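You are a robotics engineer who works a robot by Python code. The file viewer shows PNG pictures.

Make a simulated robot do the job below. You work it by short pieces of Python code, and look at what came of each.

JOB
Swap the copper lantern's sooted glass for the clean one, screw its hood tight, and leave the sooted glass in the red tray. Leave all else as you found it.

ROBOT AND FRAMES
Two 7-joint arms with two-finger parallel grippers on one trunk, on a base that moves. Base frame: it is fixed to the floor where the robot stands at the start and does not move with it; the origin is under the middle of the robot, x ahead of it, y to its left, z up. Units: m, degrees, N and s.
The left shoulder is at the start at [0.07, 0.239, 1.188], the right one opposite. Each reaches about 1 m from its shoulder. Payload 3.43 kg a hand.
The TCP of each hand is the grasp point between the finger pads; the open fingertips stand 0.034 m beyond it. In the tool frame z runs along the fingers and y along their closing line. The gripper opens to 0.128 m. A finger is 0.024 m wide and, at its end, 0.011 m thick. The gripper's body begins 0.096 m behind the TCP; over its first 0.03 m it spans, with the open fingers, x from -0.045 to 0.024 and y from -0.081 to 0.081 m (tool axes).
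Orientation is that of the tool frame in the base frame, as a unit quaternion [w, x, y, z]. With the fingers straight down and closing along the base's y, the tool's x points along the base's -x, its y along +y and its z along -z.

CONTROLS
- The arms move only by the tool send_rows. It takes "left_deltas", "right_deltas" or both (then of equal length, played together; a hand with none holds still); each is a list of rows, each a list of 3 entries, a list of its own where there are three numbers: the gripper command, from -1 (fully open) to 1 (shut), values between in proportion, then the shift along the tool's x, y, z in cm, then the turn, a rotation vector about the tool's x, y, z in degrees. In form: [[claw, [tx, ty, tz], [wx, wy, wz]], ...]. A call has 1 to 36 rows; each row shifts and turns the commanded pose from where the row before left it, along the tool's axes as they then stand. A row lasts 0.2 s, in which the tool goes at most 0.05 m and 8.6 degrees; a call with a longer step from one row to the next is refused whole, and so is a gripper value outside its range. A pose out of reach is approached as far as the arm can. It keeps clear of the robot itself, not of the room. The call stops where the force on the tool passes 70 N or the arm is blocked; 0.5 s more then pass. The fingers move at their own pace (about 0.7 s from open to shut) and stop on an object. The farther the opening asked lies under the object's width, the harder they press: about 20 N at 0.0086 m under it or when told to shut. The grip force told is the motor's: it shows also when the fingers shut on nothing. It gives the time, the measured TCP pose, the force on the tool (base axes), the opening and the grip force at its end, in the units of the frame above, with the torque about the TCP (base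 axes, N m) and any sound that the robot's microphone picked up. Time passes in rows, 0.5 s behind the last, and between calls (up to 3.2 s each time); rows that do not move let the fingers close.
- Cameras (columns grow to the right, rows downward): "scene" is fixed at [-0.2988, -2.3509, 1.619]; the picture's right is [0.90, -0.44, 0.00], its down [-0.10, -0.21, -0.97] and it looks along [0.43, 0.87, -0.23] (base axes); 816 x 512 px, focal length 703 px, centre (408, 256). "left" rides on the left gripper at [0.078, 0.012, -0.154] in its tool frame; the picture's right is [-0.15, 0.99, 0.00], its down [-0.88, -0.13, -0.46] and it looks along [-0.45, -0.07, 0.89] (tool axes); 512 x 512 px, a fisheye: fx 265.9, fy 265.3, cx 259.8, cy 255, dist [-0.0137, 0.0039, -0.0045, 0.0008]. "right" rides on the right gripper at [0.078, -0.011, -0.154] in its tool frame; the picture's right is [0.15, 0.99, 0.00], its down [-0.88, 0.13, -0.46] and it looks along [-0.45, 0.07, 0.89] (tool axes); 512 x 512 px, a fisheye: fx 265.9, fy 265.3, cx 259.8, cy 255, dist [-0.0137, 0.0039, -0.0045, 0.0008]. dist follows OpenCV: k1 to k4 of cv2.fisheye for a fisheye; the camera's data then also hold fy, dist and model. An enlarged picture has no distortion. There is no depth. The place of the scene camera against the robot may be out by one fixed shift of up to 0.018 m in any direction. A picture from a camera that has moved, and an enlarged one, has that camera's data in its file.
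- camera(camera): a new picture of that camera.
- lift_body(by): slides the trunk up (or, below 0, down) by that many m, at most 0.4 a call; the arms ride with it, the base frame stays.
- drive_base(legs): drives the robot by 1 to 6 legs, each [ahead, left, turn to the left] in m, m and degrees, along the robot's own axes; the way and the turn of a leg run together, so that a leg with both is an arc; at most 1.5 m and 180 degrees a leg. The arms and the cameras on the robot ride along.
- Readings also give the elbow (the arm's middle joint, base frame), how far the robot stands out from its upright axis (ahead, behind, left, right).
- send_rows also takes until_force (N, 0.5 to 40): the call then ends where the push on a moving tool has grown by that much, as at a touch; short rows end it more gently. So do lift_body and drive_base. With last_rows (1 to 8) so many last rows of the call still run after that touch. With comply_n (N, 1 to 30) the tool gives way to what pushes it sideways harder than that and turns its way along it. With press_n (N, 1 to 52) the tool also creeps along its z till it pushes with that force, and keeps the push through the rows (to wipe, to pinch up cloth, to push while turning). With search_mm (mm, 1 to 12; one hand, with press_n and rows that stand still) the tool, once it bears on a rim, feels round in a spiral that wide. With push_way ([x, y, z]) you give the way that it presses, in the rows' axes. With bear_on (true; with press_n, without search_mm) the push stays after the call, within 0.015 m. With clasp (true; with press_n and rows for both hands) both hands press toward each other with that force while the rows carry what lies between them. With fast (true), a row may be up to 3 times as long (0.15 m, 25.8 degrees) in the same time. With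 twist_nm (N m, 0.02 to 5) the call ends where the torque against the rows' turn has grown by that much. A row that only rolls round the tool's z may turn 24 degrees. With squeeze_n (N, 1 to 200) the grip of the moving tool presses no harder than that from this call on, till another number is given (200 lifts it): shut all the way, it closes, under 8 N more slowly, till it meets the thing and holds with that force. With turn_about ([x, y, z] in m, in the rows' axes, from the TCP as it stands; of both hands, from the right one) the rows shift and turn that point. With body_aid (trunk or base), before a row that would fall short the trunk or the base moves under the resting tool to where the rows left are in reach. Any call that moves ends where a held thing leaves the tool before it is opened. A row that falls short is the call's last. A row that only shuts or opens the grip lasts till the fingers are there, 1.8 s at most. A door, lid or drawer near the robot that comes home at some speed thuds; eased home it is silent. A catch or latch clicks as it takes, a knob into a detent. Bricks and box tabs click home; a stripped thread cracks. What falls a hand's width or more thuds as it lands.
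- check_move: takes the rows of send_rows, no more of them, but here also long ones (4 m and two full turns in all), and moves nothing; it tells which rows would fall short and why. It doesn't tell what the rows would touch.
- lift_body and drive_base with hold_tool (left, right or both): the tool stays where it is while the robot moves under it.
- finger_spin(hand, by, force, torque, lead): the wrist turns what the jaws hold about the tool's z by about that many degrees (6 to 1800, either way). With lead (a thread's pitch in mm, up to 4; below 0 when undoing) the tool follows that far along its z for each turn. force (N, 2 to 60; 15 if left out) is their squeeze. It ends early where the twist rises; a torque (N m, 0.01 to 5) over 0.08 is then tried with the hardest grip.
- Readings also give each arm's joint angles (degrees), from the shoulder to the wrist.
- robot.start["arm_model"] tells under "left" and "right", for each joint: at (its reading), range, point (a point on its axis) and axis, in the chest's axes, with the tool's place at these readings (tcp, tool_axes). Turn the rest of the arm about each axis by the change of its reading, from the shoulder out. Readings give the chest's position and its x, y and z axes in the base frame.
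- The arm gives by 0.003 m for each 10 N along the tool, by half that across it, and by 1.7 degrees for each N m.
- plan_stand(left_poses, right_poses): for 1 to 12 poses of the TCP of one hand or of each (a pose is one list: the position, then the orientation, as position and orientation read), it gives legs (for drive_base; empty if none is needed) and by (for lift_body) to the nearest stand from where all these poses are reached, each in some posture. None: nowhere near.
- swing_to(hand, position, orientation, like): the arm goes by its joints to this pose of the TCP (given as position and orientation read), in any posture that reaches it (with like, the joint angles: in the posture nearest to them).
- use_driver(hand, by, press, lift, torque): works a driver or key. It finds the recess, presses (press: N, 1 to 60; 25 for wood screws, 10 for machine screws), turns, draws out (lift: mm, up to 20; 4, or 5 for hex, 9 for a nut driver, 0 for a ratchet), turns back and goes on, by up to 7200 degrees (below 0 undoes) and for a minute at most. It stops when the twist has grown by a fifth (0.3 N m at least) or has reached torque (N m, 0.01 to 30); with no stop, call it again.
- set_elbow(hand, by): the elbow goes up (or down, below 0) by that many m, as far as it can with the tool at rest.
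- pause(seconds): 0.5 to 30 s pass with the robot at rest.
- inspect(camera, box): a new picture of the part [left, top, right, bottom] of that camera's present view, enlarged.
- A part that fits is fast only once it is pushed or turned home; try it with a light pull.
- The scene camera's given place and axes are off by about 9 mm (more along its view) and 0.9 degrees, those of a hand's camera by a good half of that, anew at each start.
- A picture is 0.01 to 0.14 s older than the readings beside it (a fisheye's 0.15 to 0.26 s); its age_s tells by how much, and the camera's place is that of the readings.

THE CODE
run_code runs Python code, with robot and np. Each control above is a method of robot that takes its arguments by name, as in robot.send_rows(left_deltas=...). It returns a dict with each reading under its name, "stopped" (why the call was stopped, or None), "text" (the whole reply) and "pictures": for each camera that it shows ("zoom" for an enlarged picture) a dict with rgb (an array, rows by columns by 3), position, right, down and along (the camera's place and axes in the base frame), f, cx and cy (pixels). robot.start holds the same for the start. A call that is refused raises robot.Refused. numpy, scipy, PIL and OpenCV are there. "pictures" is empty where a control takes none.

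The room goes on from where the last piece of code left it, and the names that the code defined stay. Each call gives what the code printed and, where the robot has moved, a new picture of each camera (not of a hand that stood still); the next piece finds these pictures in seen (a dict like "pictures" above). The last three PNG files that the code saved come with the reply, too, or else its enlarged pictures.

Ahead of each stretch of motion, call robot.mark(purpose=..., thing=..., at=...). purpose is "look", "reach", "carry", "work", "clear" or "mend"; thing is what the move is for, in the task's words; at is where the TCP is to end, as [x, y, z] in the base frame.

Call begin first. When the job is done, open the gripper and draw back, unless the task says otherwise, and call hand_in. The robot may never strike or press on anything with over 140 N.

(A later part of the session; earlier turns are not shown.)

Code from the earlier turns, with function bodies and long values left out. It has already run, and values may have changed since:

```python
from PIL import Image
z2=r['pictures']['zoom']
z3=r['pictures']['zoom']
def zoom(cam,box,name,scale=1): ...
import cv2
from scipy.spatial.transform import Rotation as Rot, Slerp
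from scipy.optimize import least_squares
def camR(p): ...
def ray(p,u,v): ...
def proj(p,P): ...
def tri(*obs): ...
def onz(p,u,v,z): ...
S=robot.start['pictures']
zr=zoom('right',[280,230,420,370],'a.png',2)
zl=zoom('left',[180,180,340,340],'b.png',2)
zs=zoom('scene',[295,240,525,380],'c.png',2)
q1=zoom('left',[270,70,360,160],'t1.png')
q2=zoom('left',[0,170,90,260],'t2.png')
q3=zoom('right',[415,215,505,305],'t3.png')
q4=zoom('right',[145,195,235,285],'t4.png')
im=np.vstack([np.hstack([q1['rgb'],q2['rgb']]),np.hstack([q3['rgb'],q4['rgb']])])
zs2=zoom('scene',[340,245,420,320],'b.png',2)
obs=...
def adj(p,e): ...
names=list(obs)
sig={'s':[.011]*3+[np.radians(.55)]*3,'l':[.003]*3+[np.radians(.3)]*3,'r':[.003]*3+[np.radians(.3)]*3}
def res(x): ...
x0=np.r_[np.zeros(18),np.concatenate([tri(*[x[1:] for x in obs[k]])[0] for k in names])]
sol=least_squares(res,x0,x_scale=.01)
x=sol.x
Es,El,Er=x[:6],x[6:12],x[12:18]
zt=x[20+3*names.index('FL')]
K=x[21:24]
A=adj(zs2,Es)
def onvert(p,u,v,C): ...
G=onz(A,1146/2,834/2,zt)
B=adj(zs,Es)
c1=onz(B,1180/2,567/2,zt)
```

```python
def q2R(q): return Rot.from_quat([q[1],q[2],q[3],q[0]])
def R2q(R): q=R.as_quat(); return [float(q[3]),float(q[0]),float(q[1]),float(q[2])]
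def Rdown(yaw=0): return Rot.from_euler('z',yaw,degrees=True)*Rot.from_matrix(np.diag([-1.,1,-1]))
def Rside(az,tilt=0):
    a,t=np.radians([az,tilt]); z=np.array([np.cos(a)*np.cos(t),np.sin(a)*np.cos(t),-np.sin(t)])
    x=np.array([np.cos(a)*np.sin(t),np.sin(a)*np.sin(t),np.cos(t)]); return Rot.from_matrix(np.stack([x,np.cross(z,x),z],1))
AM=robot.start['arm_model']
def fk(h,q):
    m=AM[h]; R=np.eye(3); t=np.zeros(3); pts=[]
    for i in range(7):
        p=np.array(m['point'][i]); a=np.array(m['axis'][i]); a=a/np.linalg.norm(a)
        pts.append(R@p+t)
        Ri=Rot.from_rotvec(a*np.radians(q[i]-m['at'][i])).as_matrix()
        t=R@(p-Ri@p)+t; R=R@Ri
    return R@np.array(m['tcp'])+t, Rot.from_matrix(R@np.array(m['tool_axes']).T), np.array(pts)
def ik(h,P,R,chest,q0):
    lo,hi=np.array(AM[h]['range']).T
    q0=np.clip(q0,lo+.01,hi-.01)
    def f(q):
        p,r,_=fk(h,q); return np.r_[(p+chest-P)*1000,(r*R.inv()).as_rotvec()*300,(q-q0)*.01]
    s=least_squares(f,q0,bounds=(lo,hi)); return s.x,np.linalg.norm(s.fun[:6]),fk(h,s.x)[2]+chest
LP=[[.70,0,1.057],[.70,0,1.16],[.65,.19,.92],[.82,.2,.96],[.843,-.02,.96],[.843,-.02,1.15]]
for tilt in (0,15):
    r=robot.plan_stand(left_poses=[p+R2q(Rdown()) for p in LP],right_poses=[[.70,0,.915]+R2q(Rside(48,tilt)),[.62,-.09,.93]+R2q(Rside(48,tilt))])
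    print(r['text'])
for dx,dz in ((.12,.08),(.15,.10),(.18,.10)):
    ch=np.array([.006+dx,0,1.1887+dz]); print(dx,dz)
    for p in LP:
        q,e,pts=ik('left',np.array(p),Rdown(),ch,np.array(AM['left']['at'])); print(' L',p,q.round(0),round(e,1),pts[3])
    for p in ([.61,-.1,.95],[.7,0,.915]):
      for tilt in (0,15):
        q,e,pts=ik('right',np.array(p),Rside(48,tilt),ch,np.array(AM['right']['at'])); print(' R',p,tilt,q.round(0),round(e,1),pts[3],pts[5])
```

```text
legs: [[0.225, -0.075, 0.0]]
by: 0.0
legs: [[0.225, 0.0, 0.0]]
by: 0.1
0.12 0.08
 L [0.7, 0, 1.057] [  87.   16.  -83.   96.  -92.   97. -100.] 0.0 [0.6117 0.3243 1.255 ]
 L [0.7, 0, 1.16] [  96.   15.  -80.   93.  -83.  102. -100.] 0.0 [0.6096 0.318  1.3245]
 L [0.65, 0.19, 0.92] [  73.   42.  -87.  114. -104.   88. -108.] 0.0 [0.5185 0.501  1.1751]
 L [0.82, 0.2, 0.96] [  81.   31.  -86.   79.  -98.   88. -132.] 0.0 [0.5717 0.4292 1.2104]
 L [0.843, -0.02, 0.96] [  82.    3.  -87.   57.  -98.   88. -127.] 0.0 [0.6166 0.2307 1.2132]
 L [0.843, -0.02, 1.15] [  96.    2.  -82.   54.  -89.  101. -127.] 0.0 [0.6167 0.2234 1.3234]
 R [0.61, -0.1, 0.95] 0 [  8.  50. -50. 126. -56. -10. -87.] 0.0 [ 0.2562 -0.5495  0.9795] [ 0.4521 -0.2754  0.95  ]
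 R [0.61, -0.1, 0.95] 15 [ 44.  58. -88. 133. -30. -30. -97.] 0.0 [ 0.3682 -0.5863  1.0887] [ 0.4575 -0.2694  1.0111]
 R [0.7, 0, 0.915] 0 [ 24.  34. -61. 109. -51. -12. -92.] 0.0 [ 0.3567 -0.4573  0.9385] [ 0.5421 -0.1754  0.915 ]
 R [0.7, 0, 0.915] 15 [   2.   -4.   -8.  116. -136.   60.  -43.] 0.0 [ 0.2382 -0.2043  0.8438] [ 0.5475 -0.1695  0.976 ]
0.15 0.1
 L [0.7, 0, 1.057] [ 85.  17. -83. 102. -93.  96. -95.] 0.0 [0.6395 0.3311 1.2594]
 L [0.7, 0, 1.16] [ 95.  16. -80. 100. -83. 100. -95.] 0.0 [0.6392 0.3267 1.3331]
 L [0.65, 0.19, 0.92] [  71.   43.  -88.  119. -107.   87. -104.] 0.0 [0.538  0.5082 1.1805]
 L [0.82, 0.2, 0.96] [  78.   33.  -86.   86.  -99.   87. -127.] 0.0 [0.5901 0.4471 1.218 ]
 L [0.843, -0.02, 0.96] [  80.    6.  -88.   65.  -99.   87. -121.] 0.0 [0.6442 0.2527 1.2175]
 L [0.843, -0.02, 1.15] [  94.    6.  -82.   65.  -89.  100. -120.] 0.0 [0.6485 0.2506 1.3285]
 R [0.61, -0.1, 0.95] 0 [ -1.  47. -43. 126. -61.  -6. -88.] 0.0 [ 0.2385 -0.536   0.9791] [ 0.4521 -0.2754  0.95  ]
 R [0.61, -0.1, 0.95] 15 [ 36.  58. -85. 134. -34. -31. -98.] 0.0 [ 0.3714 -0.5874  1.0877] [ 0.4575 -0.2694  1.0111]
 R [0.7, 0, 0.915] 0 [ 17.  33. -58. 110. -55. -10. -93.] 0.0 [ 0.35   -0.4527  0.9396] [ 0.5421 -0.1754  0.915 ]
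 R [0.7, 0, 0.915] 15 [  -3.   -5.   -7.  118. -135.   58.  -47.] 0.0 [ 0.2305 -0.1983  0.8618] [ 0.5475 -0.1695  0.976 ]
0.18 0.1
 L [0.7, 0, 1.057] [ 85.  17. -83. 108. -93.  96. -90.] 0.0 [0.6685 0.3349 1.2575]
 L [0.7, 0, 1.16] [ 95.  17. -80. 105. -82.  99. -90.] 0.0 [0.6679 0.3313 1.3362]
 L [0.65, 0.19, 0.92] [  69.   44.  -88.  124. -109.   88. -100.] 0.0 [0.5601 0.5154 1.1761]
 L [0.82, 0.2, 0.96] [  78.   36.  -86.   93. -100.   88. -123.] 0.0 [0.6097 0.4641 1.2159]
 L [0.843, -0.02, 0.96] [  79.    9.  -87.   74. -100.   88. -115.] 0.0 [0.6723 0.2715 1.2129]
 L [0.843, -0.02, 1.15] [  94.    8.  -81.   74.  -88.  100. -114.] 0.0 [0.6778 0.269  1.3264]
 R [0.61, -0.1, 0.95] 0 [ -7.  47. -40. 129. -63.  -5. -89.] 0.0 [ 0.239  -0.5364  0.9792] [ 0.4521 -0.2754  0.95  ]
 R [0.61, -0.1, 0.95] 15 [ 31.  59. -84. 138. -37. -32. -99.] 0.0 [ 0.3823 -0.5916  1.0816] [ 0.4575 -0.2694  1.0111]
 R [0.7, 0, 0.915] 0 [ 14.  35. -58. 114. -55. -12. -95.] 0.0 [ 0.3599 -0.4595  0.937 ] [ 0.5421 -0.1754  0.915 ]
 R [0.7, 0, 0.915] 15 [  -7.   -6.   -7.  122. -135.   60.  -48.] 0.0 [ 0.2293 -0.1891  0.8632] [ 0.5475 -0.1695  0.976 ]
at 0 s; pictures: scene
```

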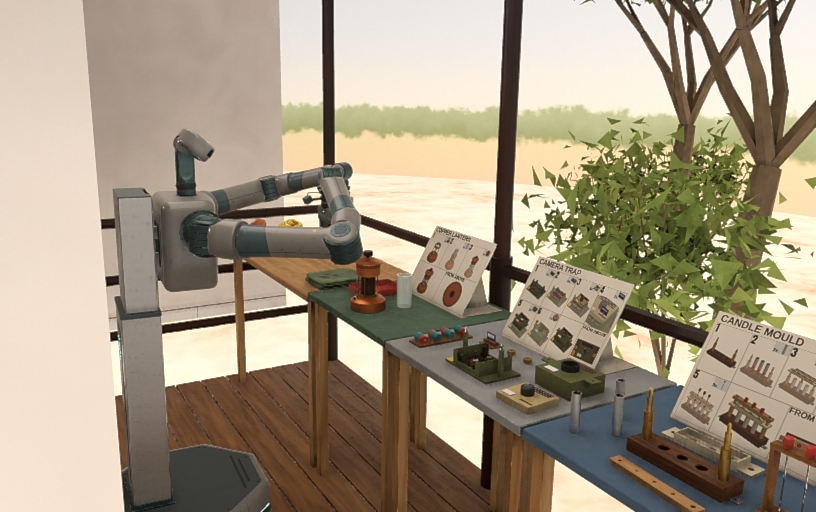

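```python
print('base front',onz(S['right'],325,113,0.2),onz(S['left'],200,68,0.2))
from scipy.interpolate import PchipInterpolator
state=dict(robot.start)
def upd(r,show=True):
    state.update({k:v for k,v in r.items() if k!='pictures'})
    if show: print(r['text'])
    return r
def pose(h): return np.array(state[h+'_position'],float),q2R(state[h+'_orientation'])
def claw(w): return float(np.clip(1-2*w/0.128,-1,1))
grip={'left':-1.,'right':-1.}
def path(h,pts,R1=None,v=.035,w=7.,n=None,blend=.04,rspan=(0,1),start=None):
    P0,R0=start or pose(h); R1=R0 if R1 is None else R1
    W=[P0]+[np.array(p,float) for p in pts]; D=[W[0]]
    for i in range(1,len(W)-1):
        a,b,c=W[i-1:i+2]; la,lc=np.linalg.norm(b-a),np.linalg.norm(c-b)
        p=b+(a-b)/la*min(blend,la/2); q=b+(c-b)/lc*min(blend,lc/2)
        for t in np.linspace(0,1,12): D.append((1-t)**2*p+2*t*(1-t)*b+t*t*q)
    D.append(W[-1]); D=np.array(D); s=np.r_[0,np.cumsum(np.linalg.norm(np.diff(D,axis=0),axis=1)+1e-9)]
    rv=(R0.inv()*R1).as_rotvec(); ang=np.degrees(np.linalg.norm(rv))
    if n is None: n=int(min(36,max(2,np.ceil(max(s[-1]/v,ang/w/(rspan[1]-rspan[0]))*1.3))))
    t=(np.arange(n)+.5)/n; vel=np.minimum(1,np.minimum(t,1-t)/.22); u=np.cumsum(vel)/vel.sum()
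    out=[(P0,R0)]
    for k in u:
        out.append((np.array([np.interp(k*s[-1],s,D[:,j]) for j in range(3)]),R0*Rot.from_rotvec(rv*np.clip((k-rspan[0])/(rspan[1]-rspan[0]),0,1))))
    return out
def torows(ps,g):
    rows=[]
    for i,((p,R),(p2,R2)) in enumerate(zip(ps[:-1],ps[1:])):
        gi=g[i] if hasattr(g,'__len__') else g
        rows.append([float(gi),[float(a) for a in R.inv().apply(p2-p)*100],[float(a) for a in (R.inv()*R2).as_rotvec(degrees=True)]])
    return rows
def move(h,pts,R1=None,g=None,hold=0,check=False,show=True,pk={},**kw):
    gg=grip[h] if g is None else g
    rows=torows(path(h,pts,R1,**pk),gg)+[[gg,[0,0,0],[0,0,0]]]*hold
    if check: print(len(rows),robot.check_move(**{h+'_deltas':rows})['text']); return
    grip[h]=gg
    return upd(robot.send_rows(**{h+'_deltas':rows},**kw),show)
robot.mark(purpose='reach',thing='copper lantern',at=[0.644,-0.218,1.111])
r=upd(robot.drive_base(legs=[[0.17,0,0]],hold_tool='left'))
move('right',[[.615,-.095,.925]],Rside(48,5),check=True)
move('left',[[.70,0,1.13]],Rdown(),check=True)
```

```text
base front [0.2801 0.0127 0.2   ] [0.3056 0.0452 0.2   ]
time_s: 4.1
left_position: [0.6743, 0.2173, 1.0833]
left_orientation: [0.0, -0.001, 1.0, -0.001]
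left_wrist_force: [-0.1, 0.6, -0.2]
left_ft_torque: [0.01, 0.02, -0.03]
left_width: 0.1279
left_grip_force: 0.0
left_joint angles: [96.3, 45.6, -75.8, 119.1, -76.9, 104.0, -104.3]
left_elbow: [0.5594, 0.5241, 1.2326]
right_position: [0.6426, -0.217, 1.1123]
right_orientation: [-0.001, 0.0, 1.0, 0.002]
right_wrist_force: [0.2, 0.6, -0.2]
right_ft_torque: [-0.02, 0.01, -0.01]
right_width: 0.128
right_grip_force: 0.1
right_joint angles: [88.7, 43.3, -59.3, 122.8, -73.8, 115.1, -97.1]
right_elbow: [0.573, -0.5128, 1.1983]
trunk travel left (down, up): [-0.669, 0.271]
robot x, y, heading: [0.172, 0.0009, 0.2]
stands out: [0.552, 0.299, 0.6, 0.595]
chest position: [0.1737, 0.0006, 1.1892]
chest axes: [[1.0, 0.0017, -0.0035], [-0.0017, 1.0, 0.0], [0.0035, 0.0, 1.0]]
27 every row is in reach
9 every row is in reach
at 4 s; pictures: scene, right
```

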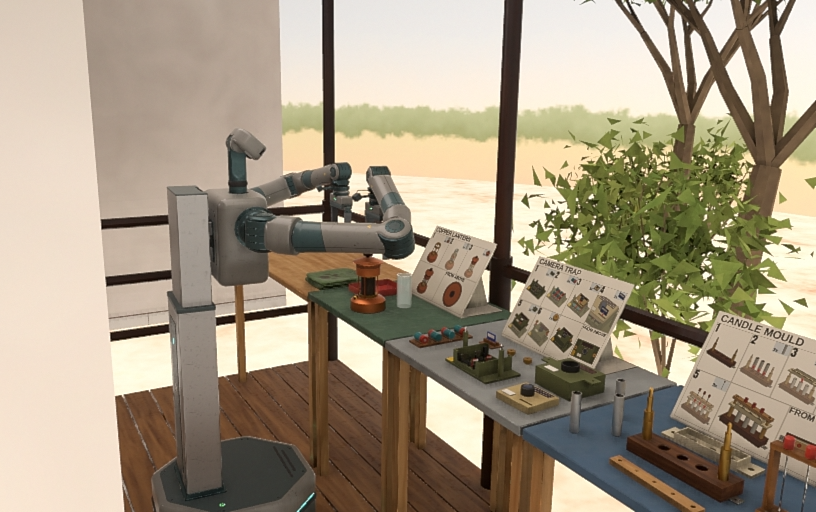

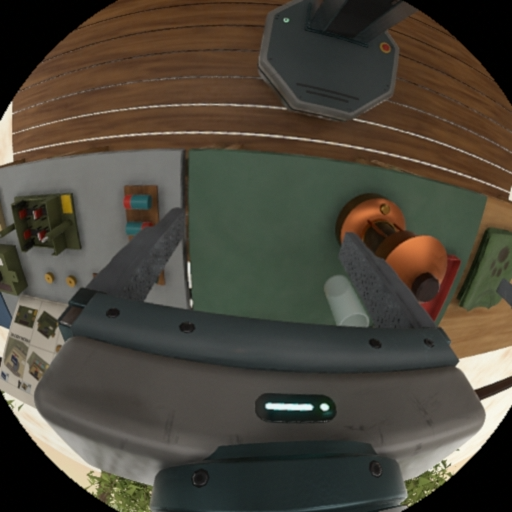

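```python
r2=zoom('right',[315,185,465,335],'a.png',2)
ch=np.array(state['chest position']); q=np.array(state['right_joint angles'])
for i,(p,R) in enumerate(path('right',[[.612,-.098,.925]],Rside(48,5))):
    q,e,pts=ik('right',p,R,ch,q)
    tips=p+R.apply([[0,.075,.034],[0,-.075,.034],[.1,0,-.15]])
    if i%2==0 or i==27: print(i,p,q.round(0),round(e,1),'elb',pts[3],'wr',pts[5],np.hypot(tips[:,0]-.7,tips[:,1]).round(3))
```

```text
0 [ 0.6426 -0.217   1.1123] [ 88.  43. -60. 122. -74. 115. -98.] 0.0 elb [ 0.5702 -0.5116  1.1972] wr [ 0.6431 -0.2179  1.3483] [0.153 0.297 0.268]
2 [ 0.6421 -0.2151  1.1093] [ 87.  44. -59. 122. -74. 114. -97.] 0.0 elb [ 0.5679 -0.5144  1.1935] wr [ 0.6452 -0.2222  1.3452] [0.15  0.295 0.267]
4 [ 0.6406 -0.2094  1.1003] [ 85.  45. -58. 122. -73. 110. -93.] 0.0 elb [ 0.5601 -0.5234  1.1819] wr [ 0.6506 -0.2355  1.3347] [0.141 0.288 0.263]
6 [ 0.6382 -0.1999  1.0854] [ 81.  48. -57. 122. -72. 103. -88.] 0.0 elb [ 0.5441 -0.5393  1.1619] wr [ 0.6557 -0.2583  1.3134] [0.129 0.275 0.259]
8 [ 0.6353 -0.1886  1.0676] [ 75.  52. -55. 123. -71.  94. -82.] 0.0 elb [ 0.52   -0.559   1.1378] wr [ 0.6551 -0.2846  1.2822] [0.117 0.258 0.256]
10 [ 0.6324 -0.1773  1.0498] [ 69.  56. -53. 125. -72.  83. -77.] 0.0 elb [ 0.4907 -0.5783  1.1152] wr [ 0.6471 -0.3083  1.2455] [0.11  0.239 0.255]
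12 [ 0.6295 -0.166   1.032 ] [ 62.  60. -51. 128. -73.  71. -71.] 0.0 elb [ 0.4578 -0.5958  1.0956] wr [ 0.6322 -0.3272  1.2044] [0.106 0.22  0.256]
14 [ 0.6266 -0.1547  1.0142] [ 54.  63. -51. 131. -75.  57. -65.] 0.0 elb [ 0.4243 -0.6101  1.0801] wr [ 0.6109 -0.3396  1.16  ] [0.106 0.201 0.259]
16 [ 0.6237 -0.1434  0.9964] [ 46.  66. -51. 134. -81.  43. -58.] 0.0 elb [ 0.3941 -0.6198  1.0672] wr [ 0.5843 -0.3441  1.1141] [0.108 0.183 0.262]
18 [ 0.6208 -0.1321  0.9786] [ 37.  67. -52. 137. -92.  29. -45.] 0.0 elb [ 0.37   -0.6232  1.0506] wr [ 0.5538 -0.3399  1.0682] [0.112 0.166 0.265]
20 [ 0.6179 -0.1208  0.9608] [  22.   63.  -44.  139. -114.   22.  -23.] 0.0 elb [ 0.3396 -0.6111  1.001 ] wr [ 0.521  -0.3265  1.0239] [0.117 0.151 0.268]
22 [ 0.6151 -0.1099  0.9437] [   4.   52.  -30.  141. -131.   25.  -10.] 0.0 elb [ 0.2867 -0.5682  0.9185] wr [ 0.4888 -0.3051  0.9842] [0.12  0.137 0.271]
24 [ 0.6131 -0.1023  0.9317] [  -5.   43.  -24.  141. -139.   27.   -6.] 0.0 elb [ 0.2432 -0.5221  0.867 ] wr [ 0.4667 -0.2854  0.9588] [0.122 0.128 0.272]
26 [ 0.6121 -0.0985  0.9257] [  -8.   38.  -22.  141. -142.   27.   -4.] 0.0 elb [ 0.2209 -0.4952  0.8457] wr [ 0.4561 -0.2743  0.947 ] [0.123 0.124 0.272]
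27 [ 0.612 -0.098  0.925] [  -9.   38.  -22.  141. -142.   27.   -4.] 0.0 elb [ 0.2181 -0.4917  0.8432] wr [ 0.4548 -0.2728  0.9455] [0.123 0.123 0.272]
at 4 s; pictures: a.png
```

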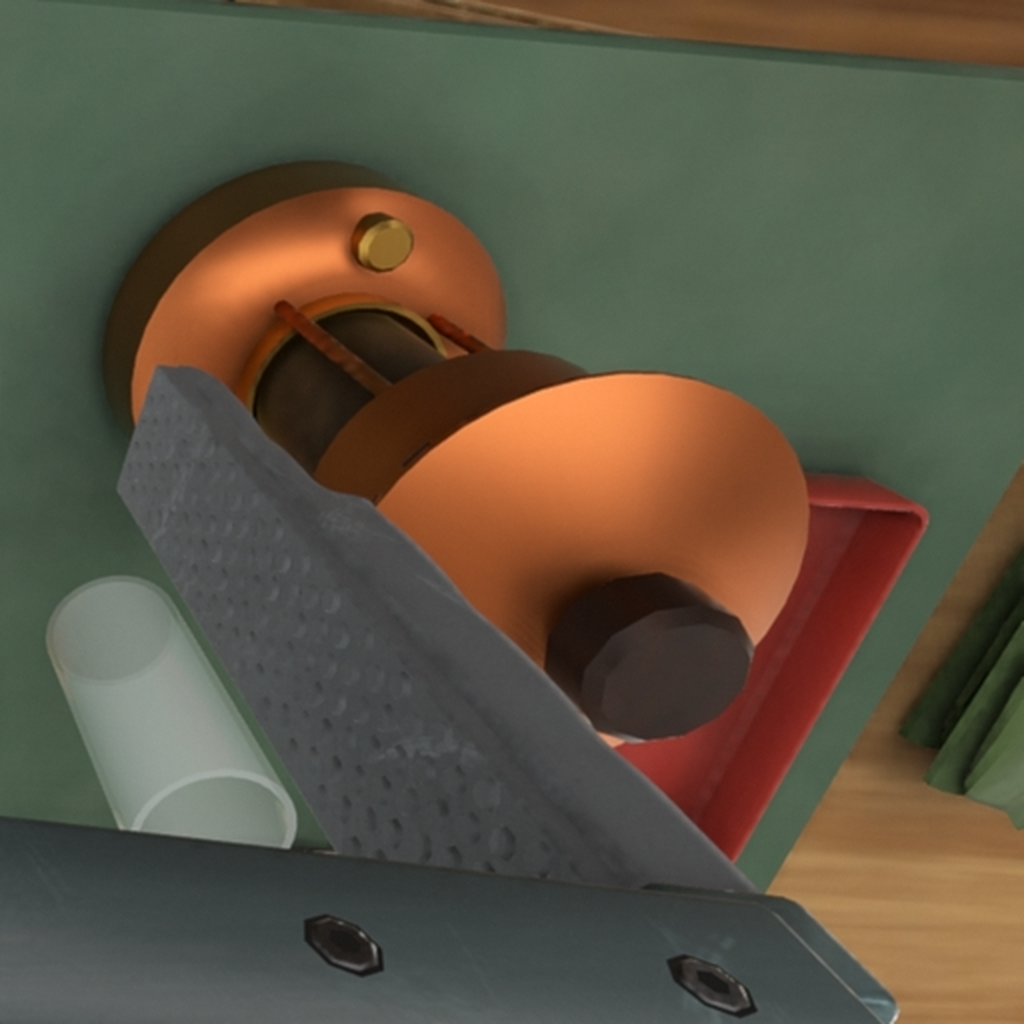

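```python
print('cap',tri((z3,321,169),(zr,234,208.5),(r2,385/2,244/2)))
print('knob',tri((z3,178,358),(r2,675/2,682/2)))
print('glass',onz(r2,112/2,630/2,.818),onz(r2,215/2,828/2,.943))
robot.mark(purpose='reach',thing='copper lantern (its cage, to steady it)',at=[.615,-.095,.924])
r=move('right',[[.615,-.095,.924]],Rside(48,5))
```

```text
cap (array([ 0.6502, -0.0049,  0.8766]), [0.0014, 0.0014, 0.0016])
knob (array([0.6996, 0.0001, 1.046 ]), [0.0022, 0.0022])
glass [ 0.842  -0.0208  0.818 ] [ 0.8383 -0.0208  0.943 ]
time_s: 10.6
left_position: [0.676, 0.2173, 1.083]
left_orientation: [-0.001, -0.001, 1.0, -0.001]
left_wrist_force: [0.2, 0.3, -0.1]
left_ft_torque: [-0.01, -0.02, -0.04]
left_width: 0.1279
left_grip_force: 0.0
left_joint angles: [96.1, 45.5, -75.9, 118.9, -77.1, 103.9, -104.5]
left_elbow: [0.5588, 0.5227, 1.233]
right_position: [0.6137, -0.0947, 0.9231]
right_orientation: [-0.277, 0.673, 0.302, 0.616]
right_wrist_force: [-0.1, 0.2, -0.5]
right_ft_torque: [0.01, 0.02, 0.0]
right_width: 0.128
right_grip_force: 0.1
right_joint angles: [-7.5, 38.5, -23.8, 141.2, -144.5, 26.8, -1.8]
right_elbow: [0.2263, -0.4981, 0.8437]
right joints allow a turn about the tool's z of: [210.0, -190.0]
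trunk travel left (down, up): [-0.669, 0.271]
robot x, y, heading: [0.172, 0.0009, 0.2]
stands out: [0.553, 0.299, 0.599, 0.578]
chest position: [0.1733, 0.0005, 1.1899]
chest axes: [[1.0, 0.0017, -0.0027], [-0.0017, 1.0, -0.0001], [0.0027, 0.0001, 1.0]]
at 11 s; pictures: scene, right
```

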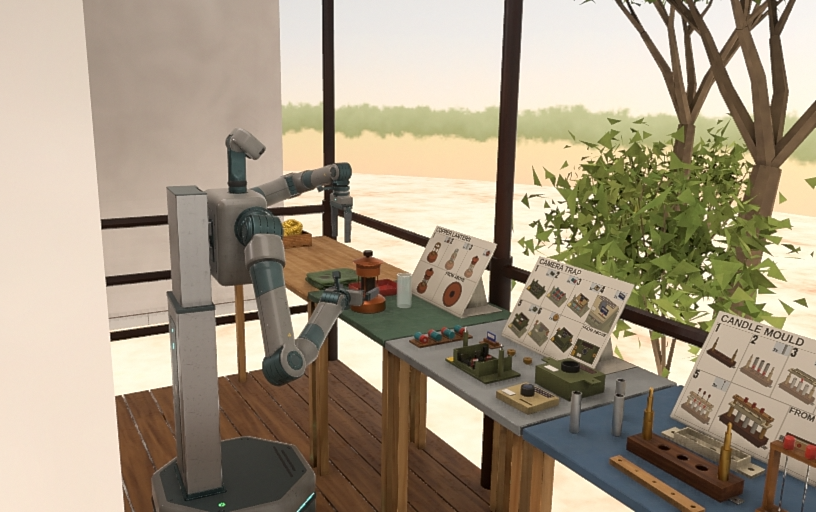

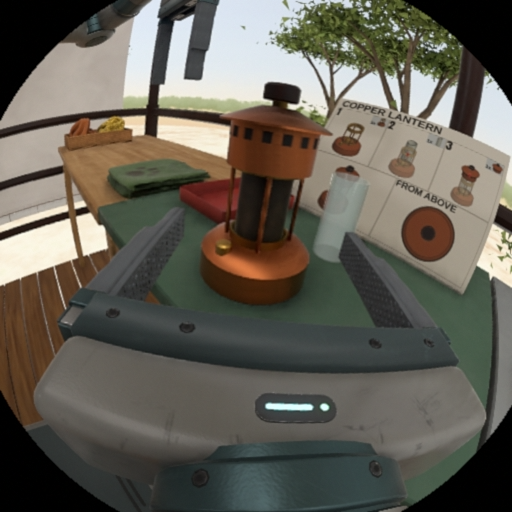

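```python
r3=zoom('right',[145,70,385,310],'a.png',2)
r3c=zoom('right',[305,90,505,290],'b.png',2)
r3f=zoom('right',[130,0,240,110],'c.png',2)
print({a:b for a,b in r3.items() if a!='rgb'})
pose3=pose('right'); lpose3=pose('left')
```

```text
{'position': array([ 0.5096, -0.196 ,  1.0165]), 'right': array([ 0.7492, -0.6462,  0.1453]), 'down': array([-0.2539, -0.4828, -0.8381]), 'along': array([ 0.6118,  0.5911, -0.5257]), 'f': 423.8, 'cx': 242.3, 'cy': 406.8, 'age_s': 0.182}
at 11 s; pictures: a.png, b.png, c.png
```

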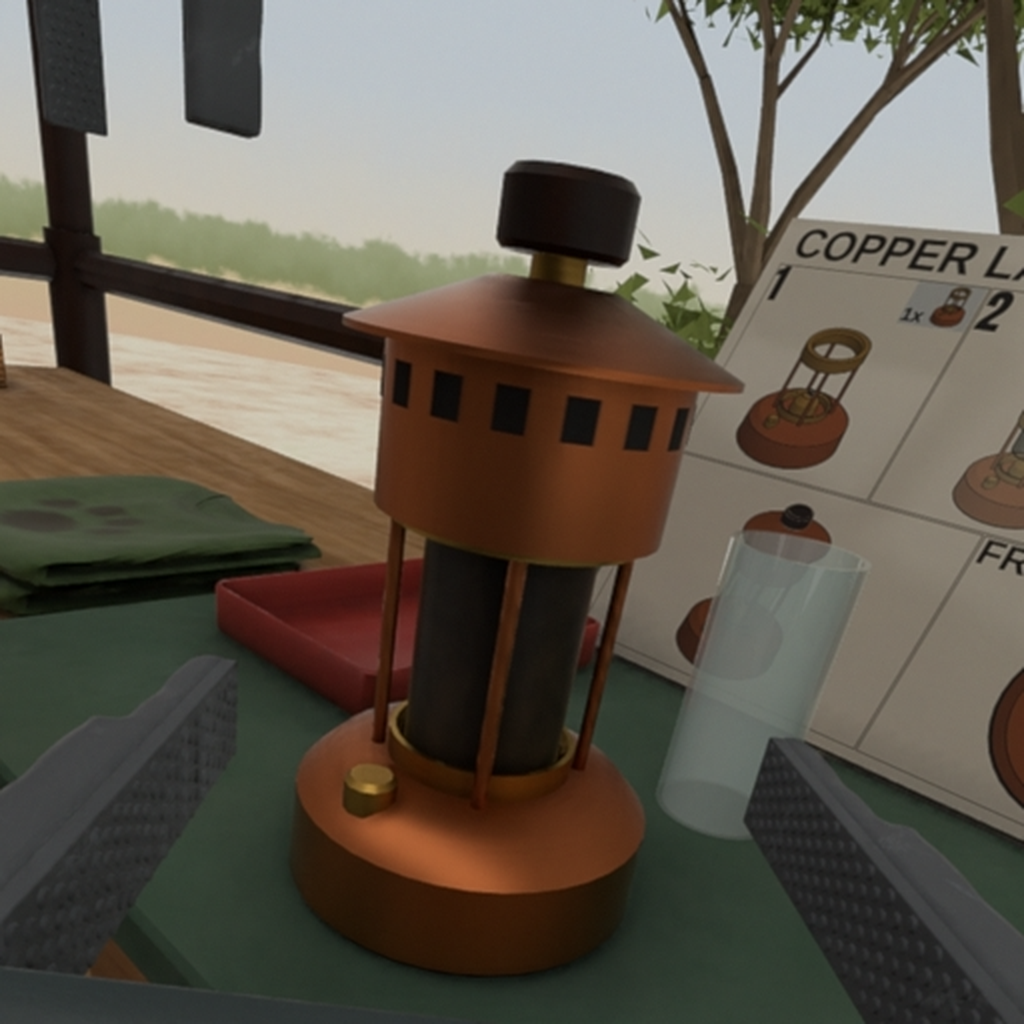

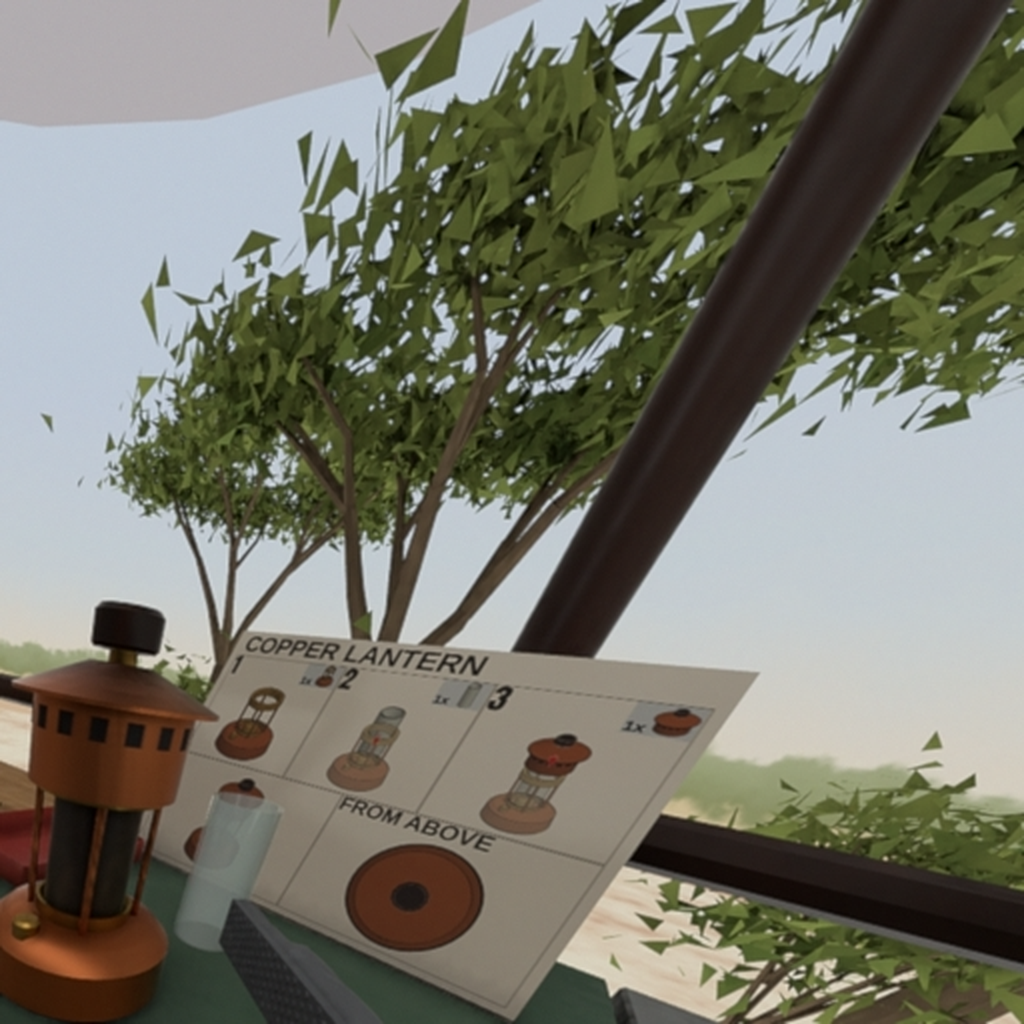

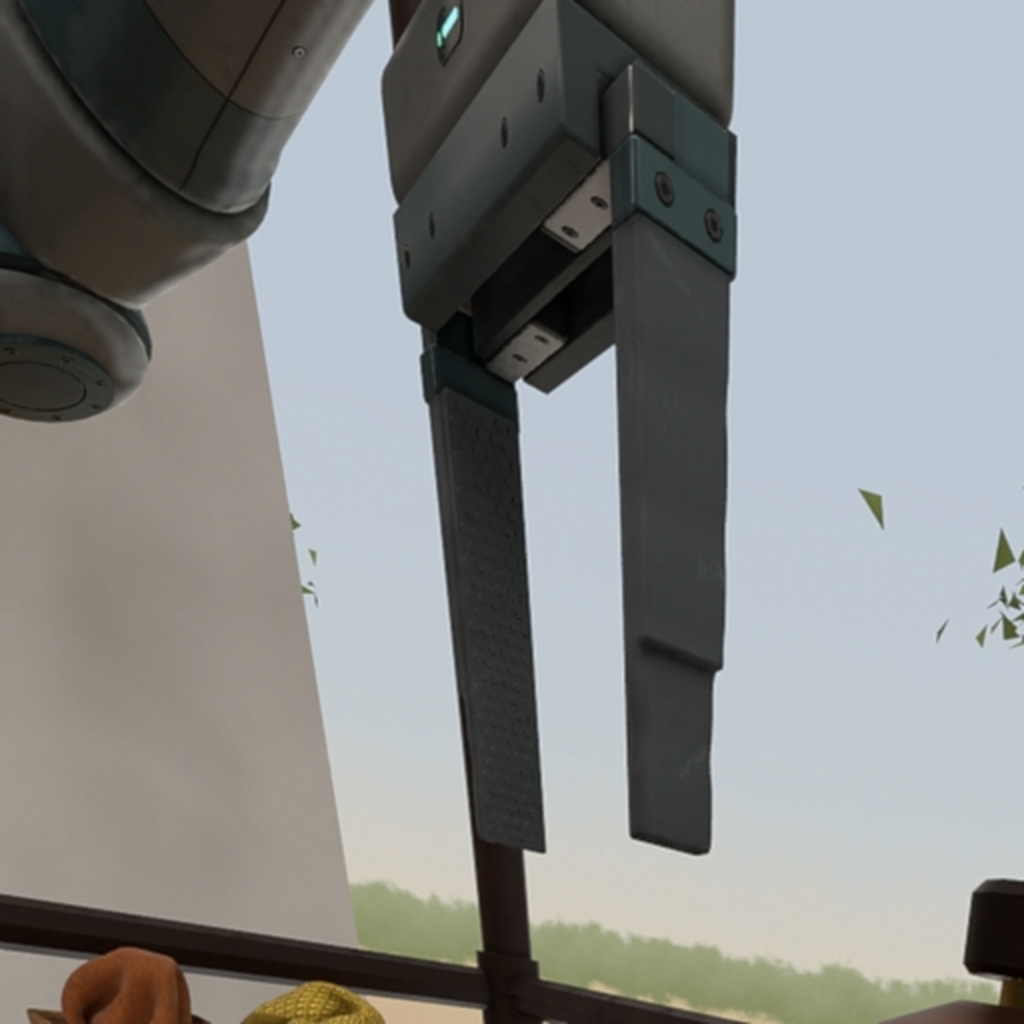

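```python
obs['cap']+=[('r',r2,385/2,244/2),('r',r3,371/2,775/2)]
obs['knob']+=[('r',r2,675/2,682/2)]
obs['trayNL']+=[('r',r3,219/2,584/2),('r',r2,925/2,512/2)]
obs['gb']=[('s',zs2,1146/2,834/2),('r',r2,112/2,630/2),('r',r3,714/2,808/2)]
obs['gt']=[('s',zs2,1151/2,405/2),('r',r2,215/2,828/2),('r',r3,802/2,551/2)]
rods=[(0,'r',r3,379/2,739/2),(1,'r',r3,479/2,803/2),(2,'r',r3,579/2,767/2),(1,'r',r2,282/2,307/2),(0,'r',r2,436/2,320/2),(0,'l',z3,372,195),(3,'l',z3,400,257),(1,'r',zr,373/2,465/2),(0,'s',zs2,523/2,681/2),(1,'s',zs2,608/2,729/2),(2,'s',zs2,781/2,704/2)]
names=list(obs); N=len(names)
pose0L=(np.array(robot.start['left_position']),q2R(robot.start['left_orientation']))
def res(x):
    E={'s':x[:6],'l':x[6:12],'r':x[12:18]};r=[]
    for c in E: r+=list(E[c]/sig[c])
    Pn={k:x[18+3*i:21+3*i] for i,k in enumerate(names)}
    for k in names:
        for c,p,u,v in obs[k]: r+=list((proj(adj(p,E[c]),Pn[k])[0]-[u,v])/(3 if k in('FL','FR') else 1.5))
    z=lambda k:Pn[k][2]
    r+=[(z('FL')-z('FR'))/.0005,(z('FL')-z('gb'))/.0005,(z('trayNL')-z('trayFL'))/.0005,(z('trayFR')-z('trayFL'))/.0005]+list((Pn['gb']-Pn['gt'])[:2]/.0003)
    rr,a0,zf,w=x[-4:]; K=Pn['knob']
    for i,c,p,u,v in rods:
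        a=a0+i*np.pi/2; r+=list((proj(adj(p,E[c]),[K[0]+rr*np.cos(a),K[1]+rr*np.sin(a),zf])[0]-[u,v])/1.5)
    for t,uv in (([w,-.064,.034],(236,661)),([-w,-.064,.034],(237,752)),([w,.064,.034],(770,740)),([-w,.064,.034],(744,820))):
        r+=list((proj(adj(r3,E['r']),pose3[0]+pose3[1].apply(t))[0]-np.array(uv)/2)/1.5)
    for t,uv in (([w,.064,.034],(480,838)),([-w,.064,.034],(546,852))):
        r+=list((proj(adj(r3f,E['r']),lpose3[0]+lpose3[1].apply(t))[0]-np.array(uv)/2)/2)
    return np.array(r)
x0=np.r_[np.zeros(18),np.concatenate([tri(*[x[1:] for x in obs[k]])[0] for k in names]),.038,np.radians(138),.868,.01]
sol=least_squares(res,x0,x_scale=.01,loss='soft_l1'); x=sol.x
print(sol.cost, x[:18].reshape(3,6)); print(sol.fun[-12:].round(1))
for i,k in enumerate(names): print(k,x[18+3*i:21+3*i])
print(x[-4:],np.degrees(x[-3]))
Es,El,Er=x[:6],x[6:12],x[12:18]; K=x[21:24]
A=adj(r3,Er)
for n,(u,v) in dict(knobL=(500,205),knobR=(636,225),knobBotL=(497,240),knobBotR=(629,260),neckL=(531,265),neckR=(586,272),brimL=(343,319),brimR=(744,386),skirtL=(375,495),skirtR=(661,540),glL=(417,630),glR=(578,650),baseL=(297,790),baseR=(645,830),coneTopL=(500,276)).items():
    print(n,np.round(onvert(A,u/2,v/2,K),4))
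```

```text
28.412033138975715 [[ 0.0047  0.0075  0.0005  0.0065  0.0008 -0.0146]
 [-0.0003 -0.0014  0.0033  0.0062  0.0079 -0.0014]
 [-0.0066  0.0064 -0.0018  0.0134  0.0083  0.0015]]
[-0.6  1.  -1.6  0.6 -0.2  0.  -0.3  0.9  2.4 -0.5  0.3 -0.4]
cap [ 0.6509 -0.002   0.8738]
knob [0.7022 0.0021 1.0423]
FL [0.5655 0.3094 0.8183]
FR [ 0.6152 -0.3436  0.8184]
trayNL [0.7265 0.262  0.8476]
trayFL [0.9081 0.2755 0.8475]
trayFR [0.9184 0.1321 0.8476]
gb [ 0.8418 -0.023   0.8183]
gt [ 0.8418 -0.023   0.9428]
[0.0376 2.4119 0.8689 0.0113] 138.1908116547232
knobL [-0.0192  1.0333]
knobR [0.0181 1.0342]
knobBotL [-0.0188  1.0254]
knobBotR [0.0181 1.0262]
neckL [-0.0085  1.0211]
neckR [0.007  1.0217]
brimL [-0.0602  1.0001]
brimR [0.0583 1.0009]
skirtL [-0.0469  0.953 ]
skirtR [0.0457 0.9543]
glL [-0.0287  0.9111]
glR [0.0272 0.9137]
baseL [-0.068   0.8394]
baseR [0.0672 0.8472]
coneTopL [-0.0166  1.0172]
at 11 s; pictures: none, as the robot has not moved
```

```python
C=np.array([.7018,.0023])
n=14
pr=path('right',[[C[0],C[1],.913]],Rside(48.2,5),n=n)
pl=path('left',[[.69,.11,1.112],[C[0],C[1],1.105]],Rdown(),n=n)
gr=np.linspace(-1,claw(.104),n); gl=np.minimum(claw(.064),np.linspace(-1,.6,n))
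robot.mark(purpose='reach',thing="copper lantern: right hand to its cage, left hand over its hood",at=[C[0],C[1],.913])
r=upd(robot.send_rows(left_deltas=torows(pl,gl),right_deltas=torows(pr,gr)))
grip['left']=claw(.064);grip['right']=claw(.104)
r4=zoom('right',[150,110,380,340],'a.png',2); pose4=pose('right'); lpose4=pose('left')
l4=zoom('left',[170,140,350,320],'b.png',2)
```

```text
time_s: 14.5
left_position: [0.699, 0.003, 1.1048]
left_orientation: [-0.001, -0.002, 1.0, 0.003]
left_wrist_force: [-0.3, 0.2, 0.2]
left_ft_torque: [-0.02, 0.0, -0.01]
left_width: 0.0644
left_grip_force: 0.1
left_joint angles: [102.4, 16.6, -81.6, 101.9, -75.9, 99.2, -92.6]
left_elbow: [0.6464, 0.3294, 1.284]
right_position: [0.7025, 0.0009, 0.9153]
right_orientation: [-0.271, 0.675, 0.301, 0.617]
right_wrist_force: [-0.7, -0.2, -0.2]
right_ft_torque: [0.01, 0.0, -0.04]
right_width: 0.104
right_grip_force: 0.1
right_joint angles: [6.9, 21.0, -31.3, 128.8, -149.5, 36.4, -4.9]
right_elbow: [0.3146, -0.3784, 0.7899]
left joints allow a turn about the tool's z of: [80.0, -310.0]
right joints allow a turn about the tool's z of: [110.0, -190.0]
trunk travel left (down, up): [-0.669, 0.271]
robot x, y, heading: [0.172, 0.0009, 0.2]
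stands out: [0.604, 0.299, 0.393, 0.457]
chest position: [0.1734, 0.0, 1.1887]
chest axes: [[1.0, 0.0017, -0.0034], [-0.0017, 1.0, 0.0004], [0.0034, -0.0004, 1.0]]
at 15 s; pictures: scene, right, left, a.png, b.png
```

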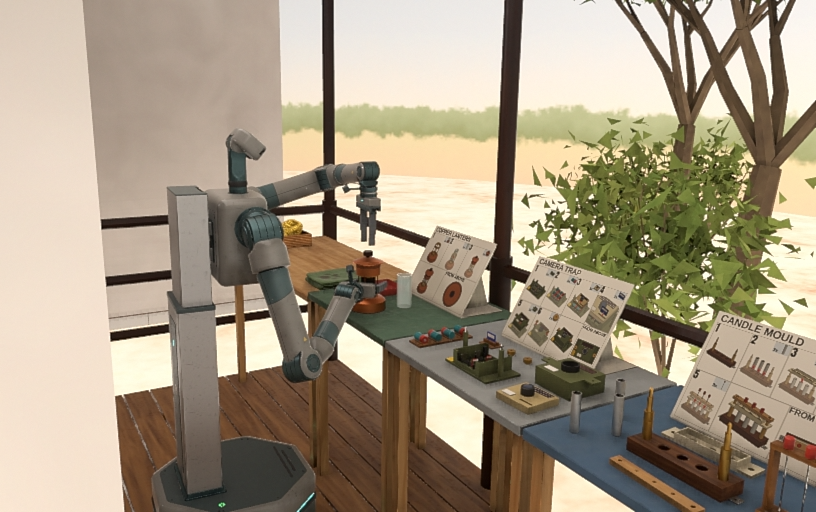

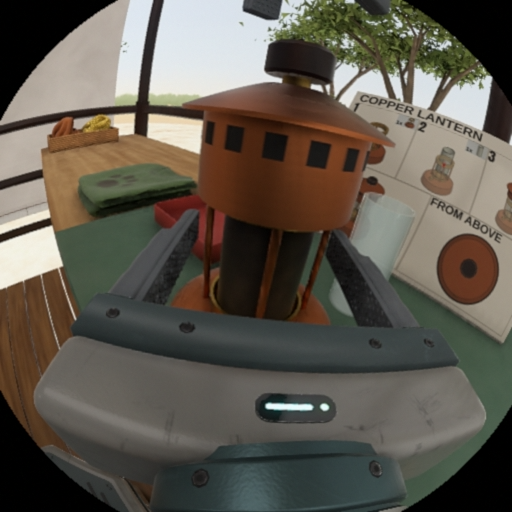

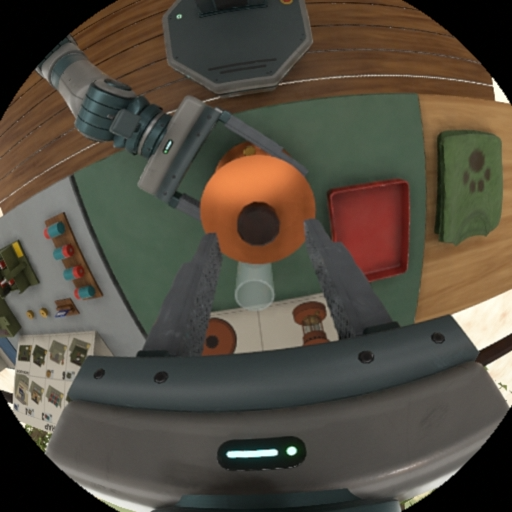

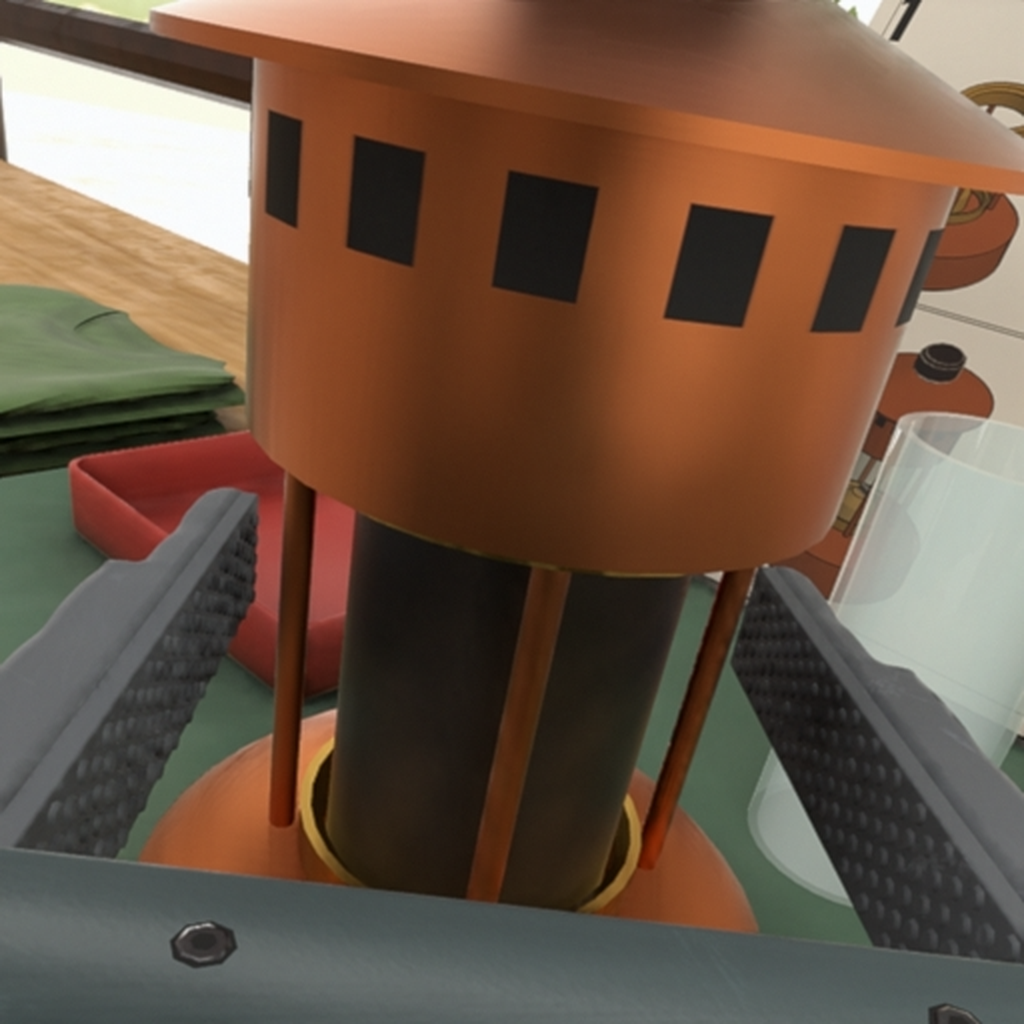

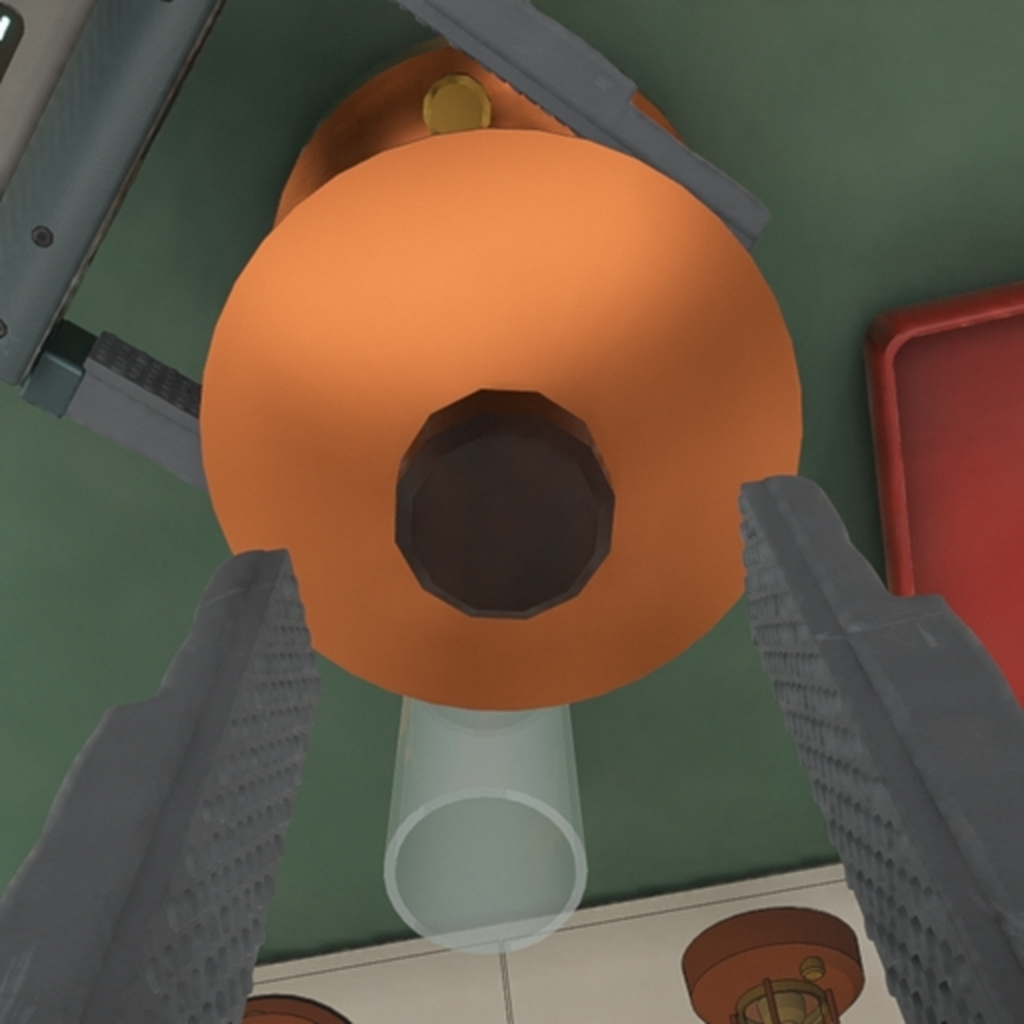

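```python
obs['cap']+=[('l',l4,457/2,108/2)]
obs['knob']+=[('l',l4,505/2,522/2)]
obs['gt']+=[('l',l4,486/2,871/2)]
rods+=[(0,'r',r4,282/2,820/2),(2,'r',r4,646/2,863/2)]
fing=[('r',r3,pose3,[1,-.064],(236,661)),('r',r3,pose3,[-1,-.064],(237,752)),('r',r3,pose3,[1,.064],(770,740)),('r',r3,pose3,[-1,.064],(744,820)),
('r',r4,pose4,[1,-.052],(257,495)),('r',r4,pose4,[-1,-.052],(254,592)),('r',r4,pose4,[1,.052],(757,568)),('r',r4,pose4,[-1,.052],(731,661)),
('l',l4,lpose4,[1,-.0322],(287,549)),('l',l4,lpose4,[-1,-.0322],(320,680)),('l',l4,lpose4,[1,.0322],(742,484)),('l',l4,lpose4,[-1,.0322],(748,622))]
def res(x):
    E={'s':x[:6],'l':x[6:12],'r':x[12:18]};r=[]
    for c in E: r+=list(E[c]/sig[c])
    Pn={k:x[18+3*i:21+3*i] for i,k in enumerate(names)}
    for k in names:
        for c,p,u,v in obs[k]: r+=list((proj(adj(p,E[c]),Pn[k])[0]-[u,v])/(4 if k in('FL','FR') else 2.))
    z=lambda k:Pn[k][2]
    r+=[(z('FL')-z('FR'))/.0005,(z('FL')-z('gb'))/.0005,(z('trayNL')-z('trayFL'))/.0005,(z('trayFR')-z('trayFL'))/.0005]+list((Pn['gb']-Pn['gt'])[:2]/.0003)
    rr,a0,zf,w=x[-4:]; K=Pn['knob']
    for i,c,p,u,v in rods:
        a=a0+i*np.pi/2; r+=list((proj(adj(p,E[c]),[K[0]+rr*np.cos(a),K[1]+rr*np.sin(a),zf])[0]-[u,v])/2)
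    for t,uv in (([w,.064,.034],(480,838)),([-w,.064,.034],(546,852))):
        r+=list((proj(adj(r3f,E['r']),lpose3[0]+lpose3[1].apply(t))[0]-np.array(uv)/2)/4)
    for c,p,ps,t,uv in fing:
        r+=list((proj(adj(p,E[c]),ps[0]+ps[1].apply([t[0]*w,t[1],.034]))[0]-np.array(uv)/2)/1.)
    return np.array(r)
sol=least_squares(res,x,x_scale=.01,loss='soft_l1'); x=sol.x
print(sol.cost, x[:18].reshape(3,6)); print(sol.fun[-36:].round(1))
for i,k in enumerate(names): print(k,x[18+3*i:21+3*i])
print(x[-4:],np.degrees(x[-3]))
Es,El,Er=x[:6],x[6:12],x[12:18]; K=x[21:24]
a=onz(adj(r4,Er),282/2,820/2,x[-2]);b=onz(adj(r4,Er),646/2,863/2,x[-2])
print('rods in tool',pose4[1].inv().apply([a-pose4[0],b-pose4[0]]),(a+b)/2, pose4[1].as_matrix())
V=np.array([onz(adj(l4,El),u/2,v/2,K[2]-.002) for u,v in [(613,495),(611,546),(580,594),(529,618),(471,616),(422,590),(396,541),(399,483),(429,435),(481,413),(539,414),(587,443)]])
c=V.mean(0);print(c,np.degrees(np.arctan2(*(V-c)[:,[1,0]].T))%30,np.linalg.norm(V-c,axis=1).mean())
```

```text
38.883337848108255 [[ 0.0038  0.0036  0.0085  0.0052  0.0006 -0.0149]
 [-0.0031 -0.0061  0.0059 -0.0011  0.0038 -0.0021]
 [-0.0052  0.0058 -0.0025  0.0125  0.0046 -0.0022]]
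[ 0.4 -0.2  0.  -0.1 -0.6  0.2  0.1  0.2  1.9 -0.1  0.5 -0.1 -1.5  3.2 -2.9  0.4 -2.   2.3 -1.6  1.6  1.2 -0.7  0.2  0.1  2.6 -0.9  2.  -1.3  0.6 -0.9 -0.1
 -0.5 -1.6  0.3  0.4  0.2]
cap [ 0.6494 -0.0037  0.8751]
knob [0.7003 0.0007 1.0427]
FL [0.5652 0.3036 0.82  ]
FR [ 0.6145 -0.344   0.8201]
trayNL [0.7237 0.2572 0.8494]
trayFL [0.9039 0.2702 0.8493]
trayFR [0.9147 0.1282 0.8494]
gb [ 0.8394 -0.0241  0.82  ]
gt [ 0.8394 -0.0241  0.9438]
[0.0371 2.4188 0.8704 0.0108] 138.58707227627312
rods in tool [[-0.0446 -0.0384  0.0023]
 [-0.045   0.0353  0.0033]] [0.7006 0.0008 0.8704] [[ 0.0578  0.7405  0.6696]
 [ 0.0719 -0.672   0.737 ]
 [ 0.9957  0.0056 -0.0921]]
[0.6997 0.0007 1.0407] [4.2887 5.8695 4.5372 4.5432 3.8703 4.6487 4.5514 2.4599 2.459  3.8048 4.5343 5.7729] 0.01855335018876317
at 15 s; pictures: none, as the robot has not moved
```

```python
C=np.array([.7005,.001])
n=8
p,R=pose('right')
pr=path('right',[p+R.apply([0,-.0012,0])],None,n=n)
pl=path('left',[[C[0],C[1],1.0565]],Rdown(-10.8),n=n)
gr=[claw(.094),claw(.086),claw(.08),claw(.074),1,1,1,1]
robot.mark(purpose='reach',thing="copper lantern: grip its cage, and the knob of its hood",at=[C[0],C[1],1.0565])
r=upd(robot.send_rows(left_deltas=torows(pl,claw(.054)),right_deltas=torows(pr,gr)))
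grip['left']=claw(.054);grip['right']=1
r5=zoom('right',[210,10,390,150],'a.png',2); pose5=pose('right'); lpose5=pose('left')
l5=zoom('left',[170,160,350,340],'b.png',2)
```

```text
time_s: 16.6
left_position: [0.7004, 0.0007, 1.058]
left_orientation: [0.003, 0.095, 0.996, 0.001]
left_wrist_force: [0.8, -0.7, 0.3]
left_ft_torque: [0.0, -0.01, 0.01]
left_width: 0.0537
left_grip_force: 0.0
left_joint angles: [97.8, 16.8, -83.1, 104.1, -81.0, 96.9, -102.8]
left_elbow: [0.6544, 0.3315, 1.2479]
right_position: [0.7022, 0.0019, 0.9141]
right_orientation: [-0.275, 0.674, 0.3, 0.617]
right_wrist_force: [-2.1, 2.8, 1.4]
right_ft_torque: [-0.09, -0.03, -0.45]
right_width: 0.08
right_grip_force: 19.6
right_joint angles: [6.9, 21.0, -31.3, 128.6, -149.2, 36.0, -4.9]
right_elbow: [0.3167, -0.3782, 0.7889]
left joints allow a turn about the tool's z of: [70.0, -310.0]
right joints allow a turn about the tool's z of: [110.0, -190.0]
trunk travel left (down, up): [-0.669, 0.271]
robot x, y, heading: [0.172, 0.0009, 0.2]
stands out: [0.594, 0.299, 0.394, 0.457]
chest position: [0.1729, 0.0002, 1.1887]
chest axes: [[1.0, 0.0017, -0.003], [-0.0017, 1.0, 0.0002], [0.003, -0.0002, 1.0]]
at 17 s; pictures: scene, right, left, a.png, b.png
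```

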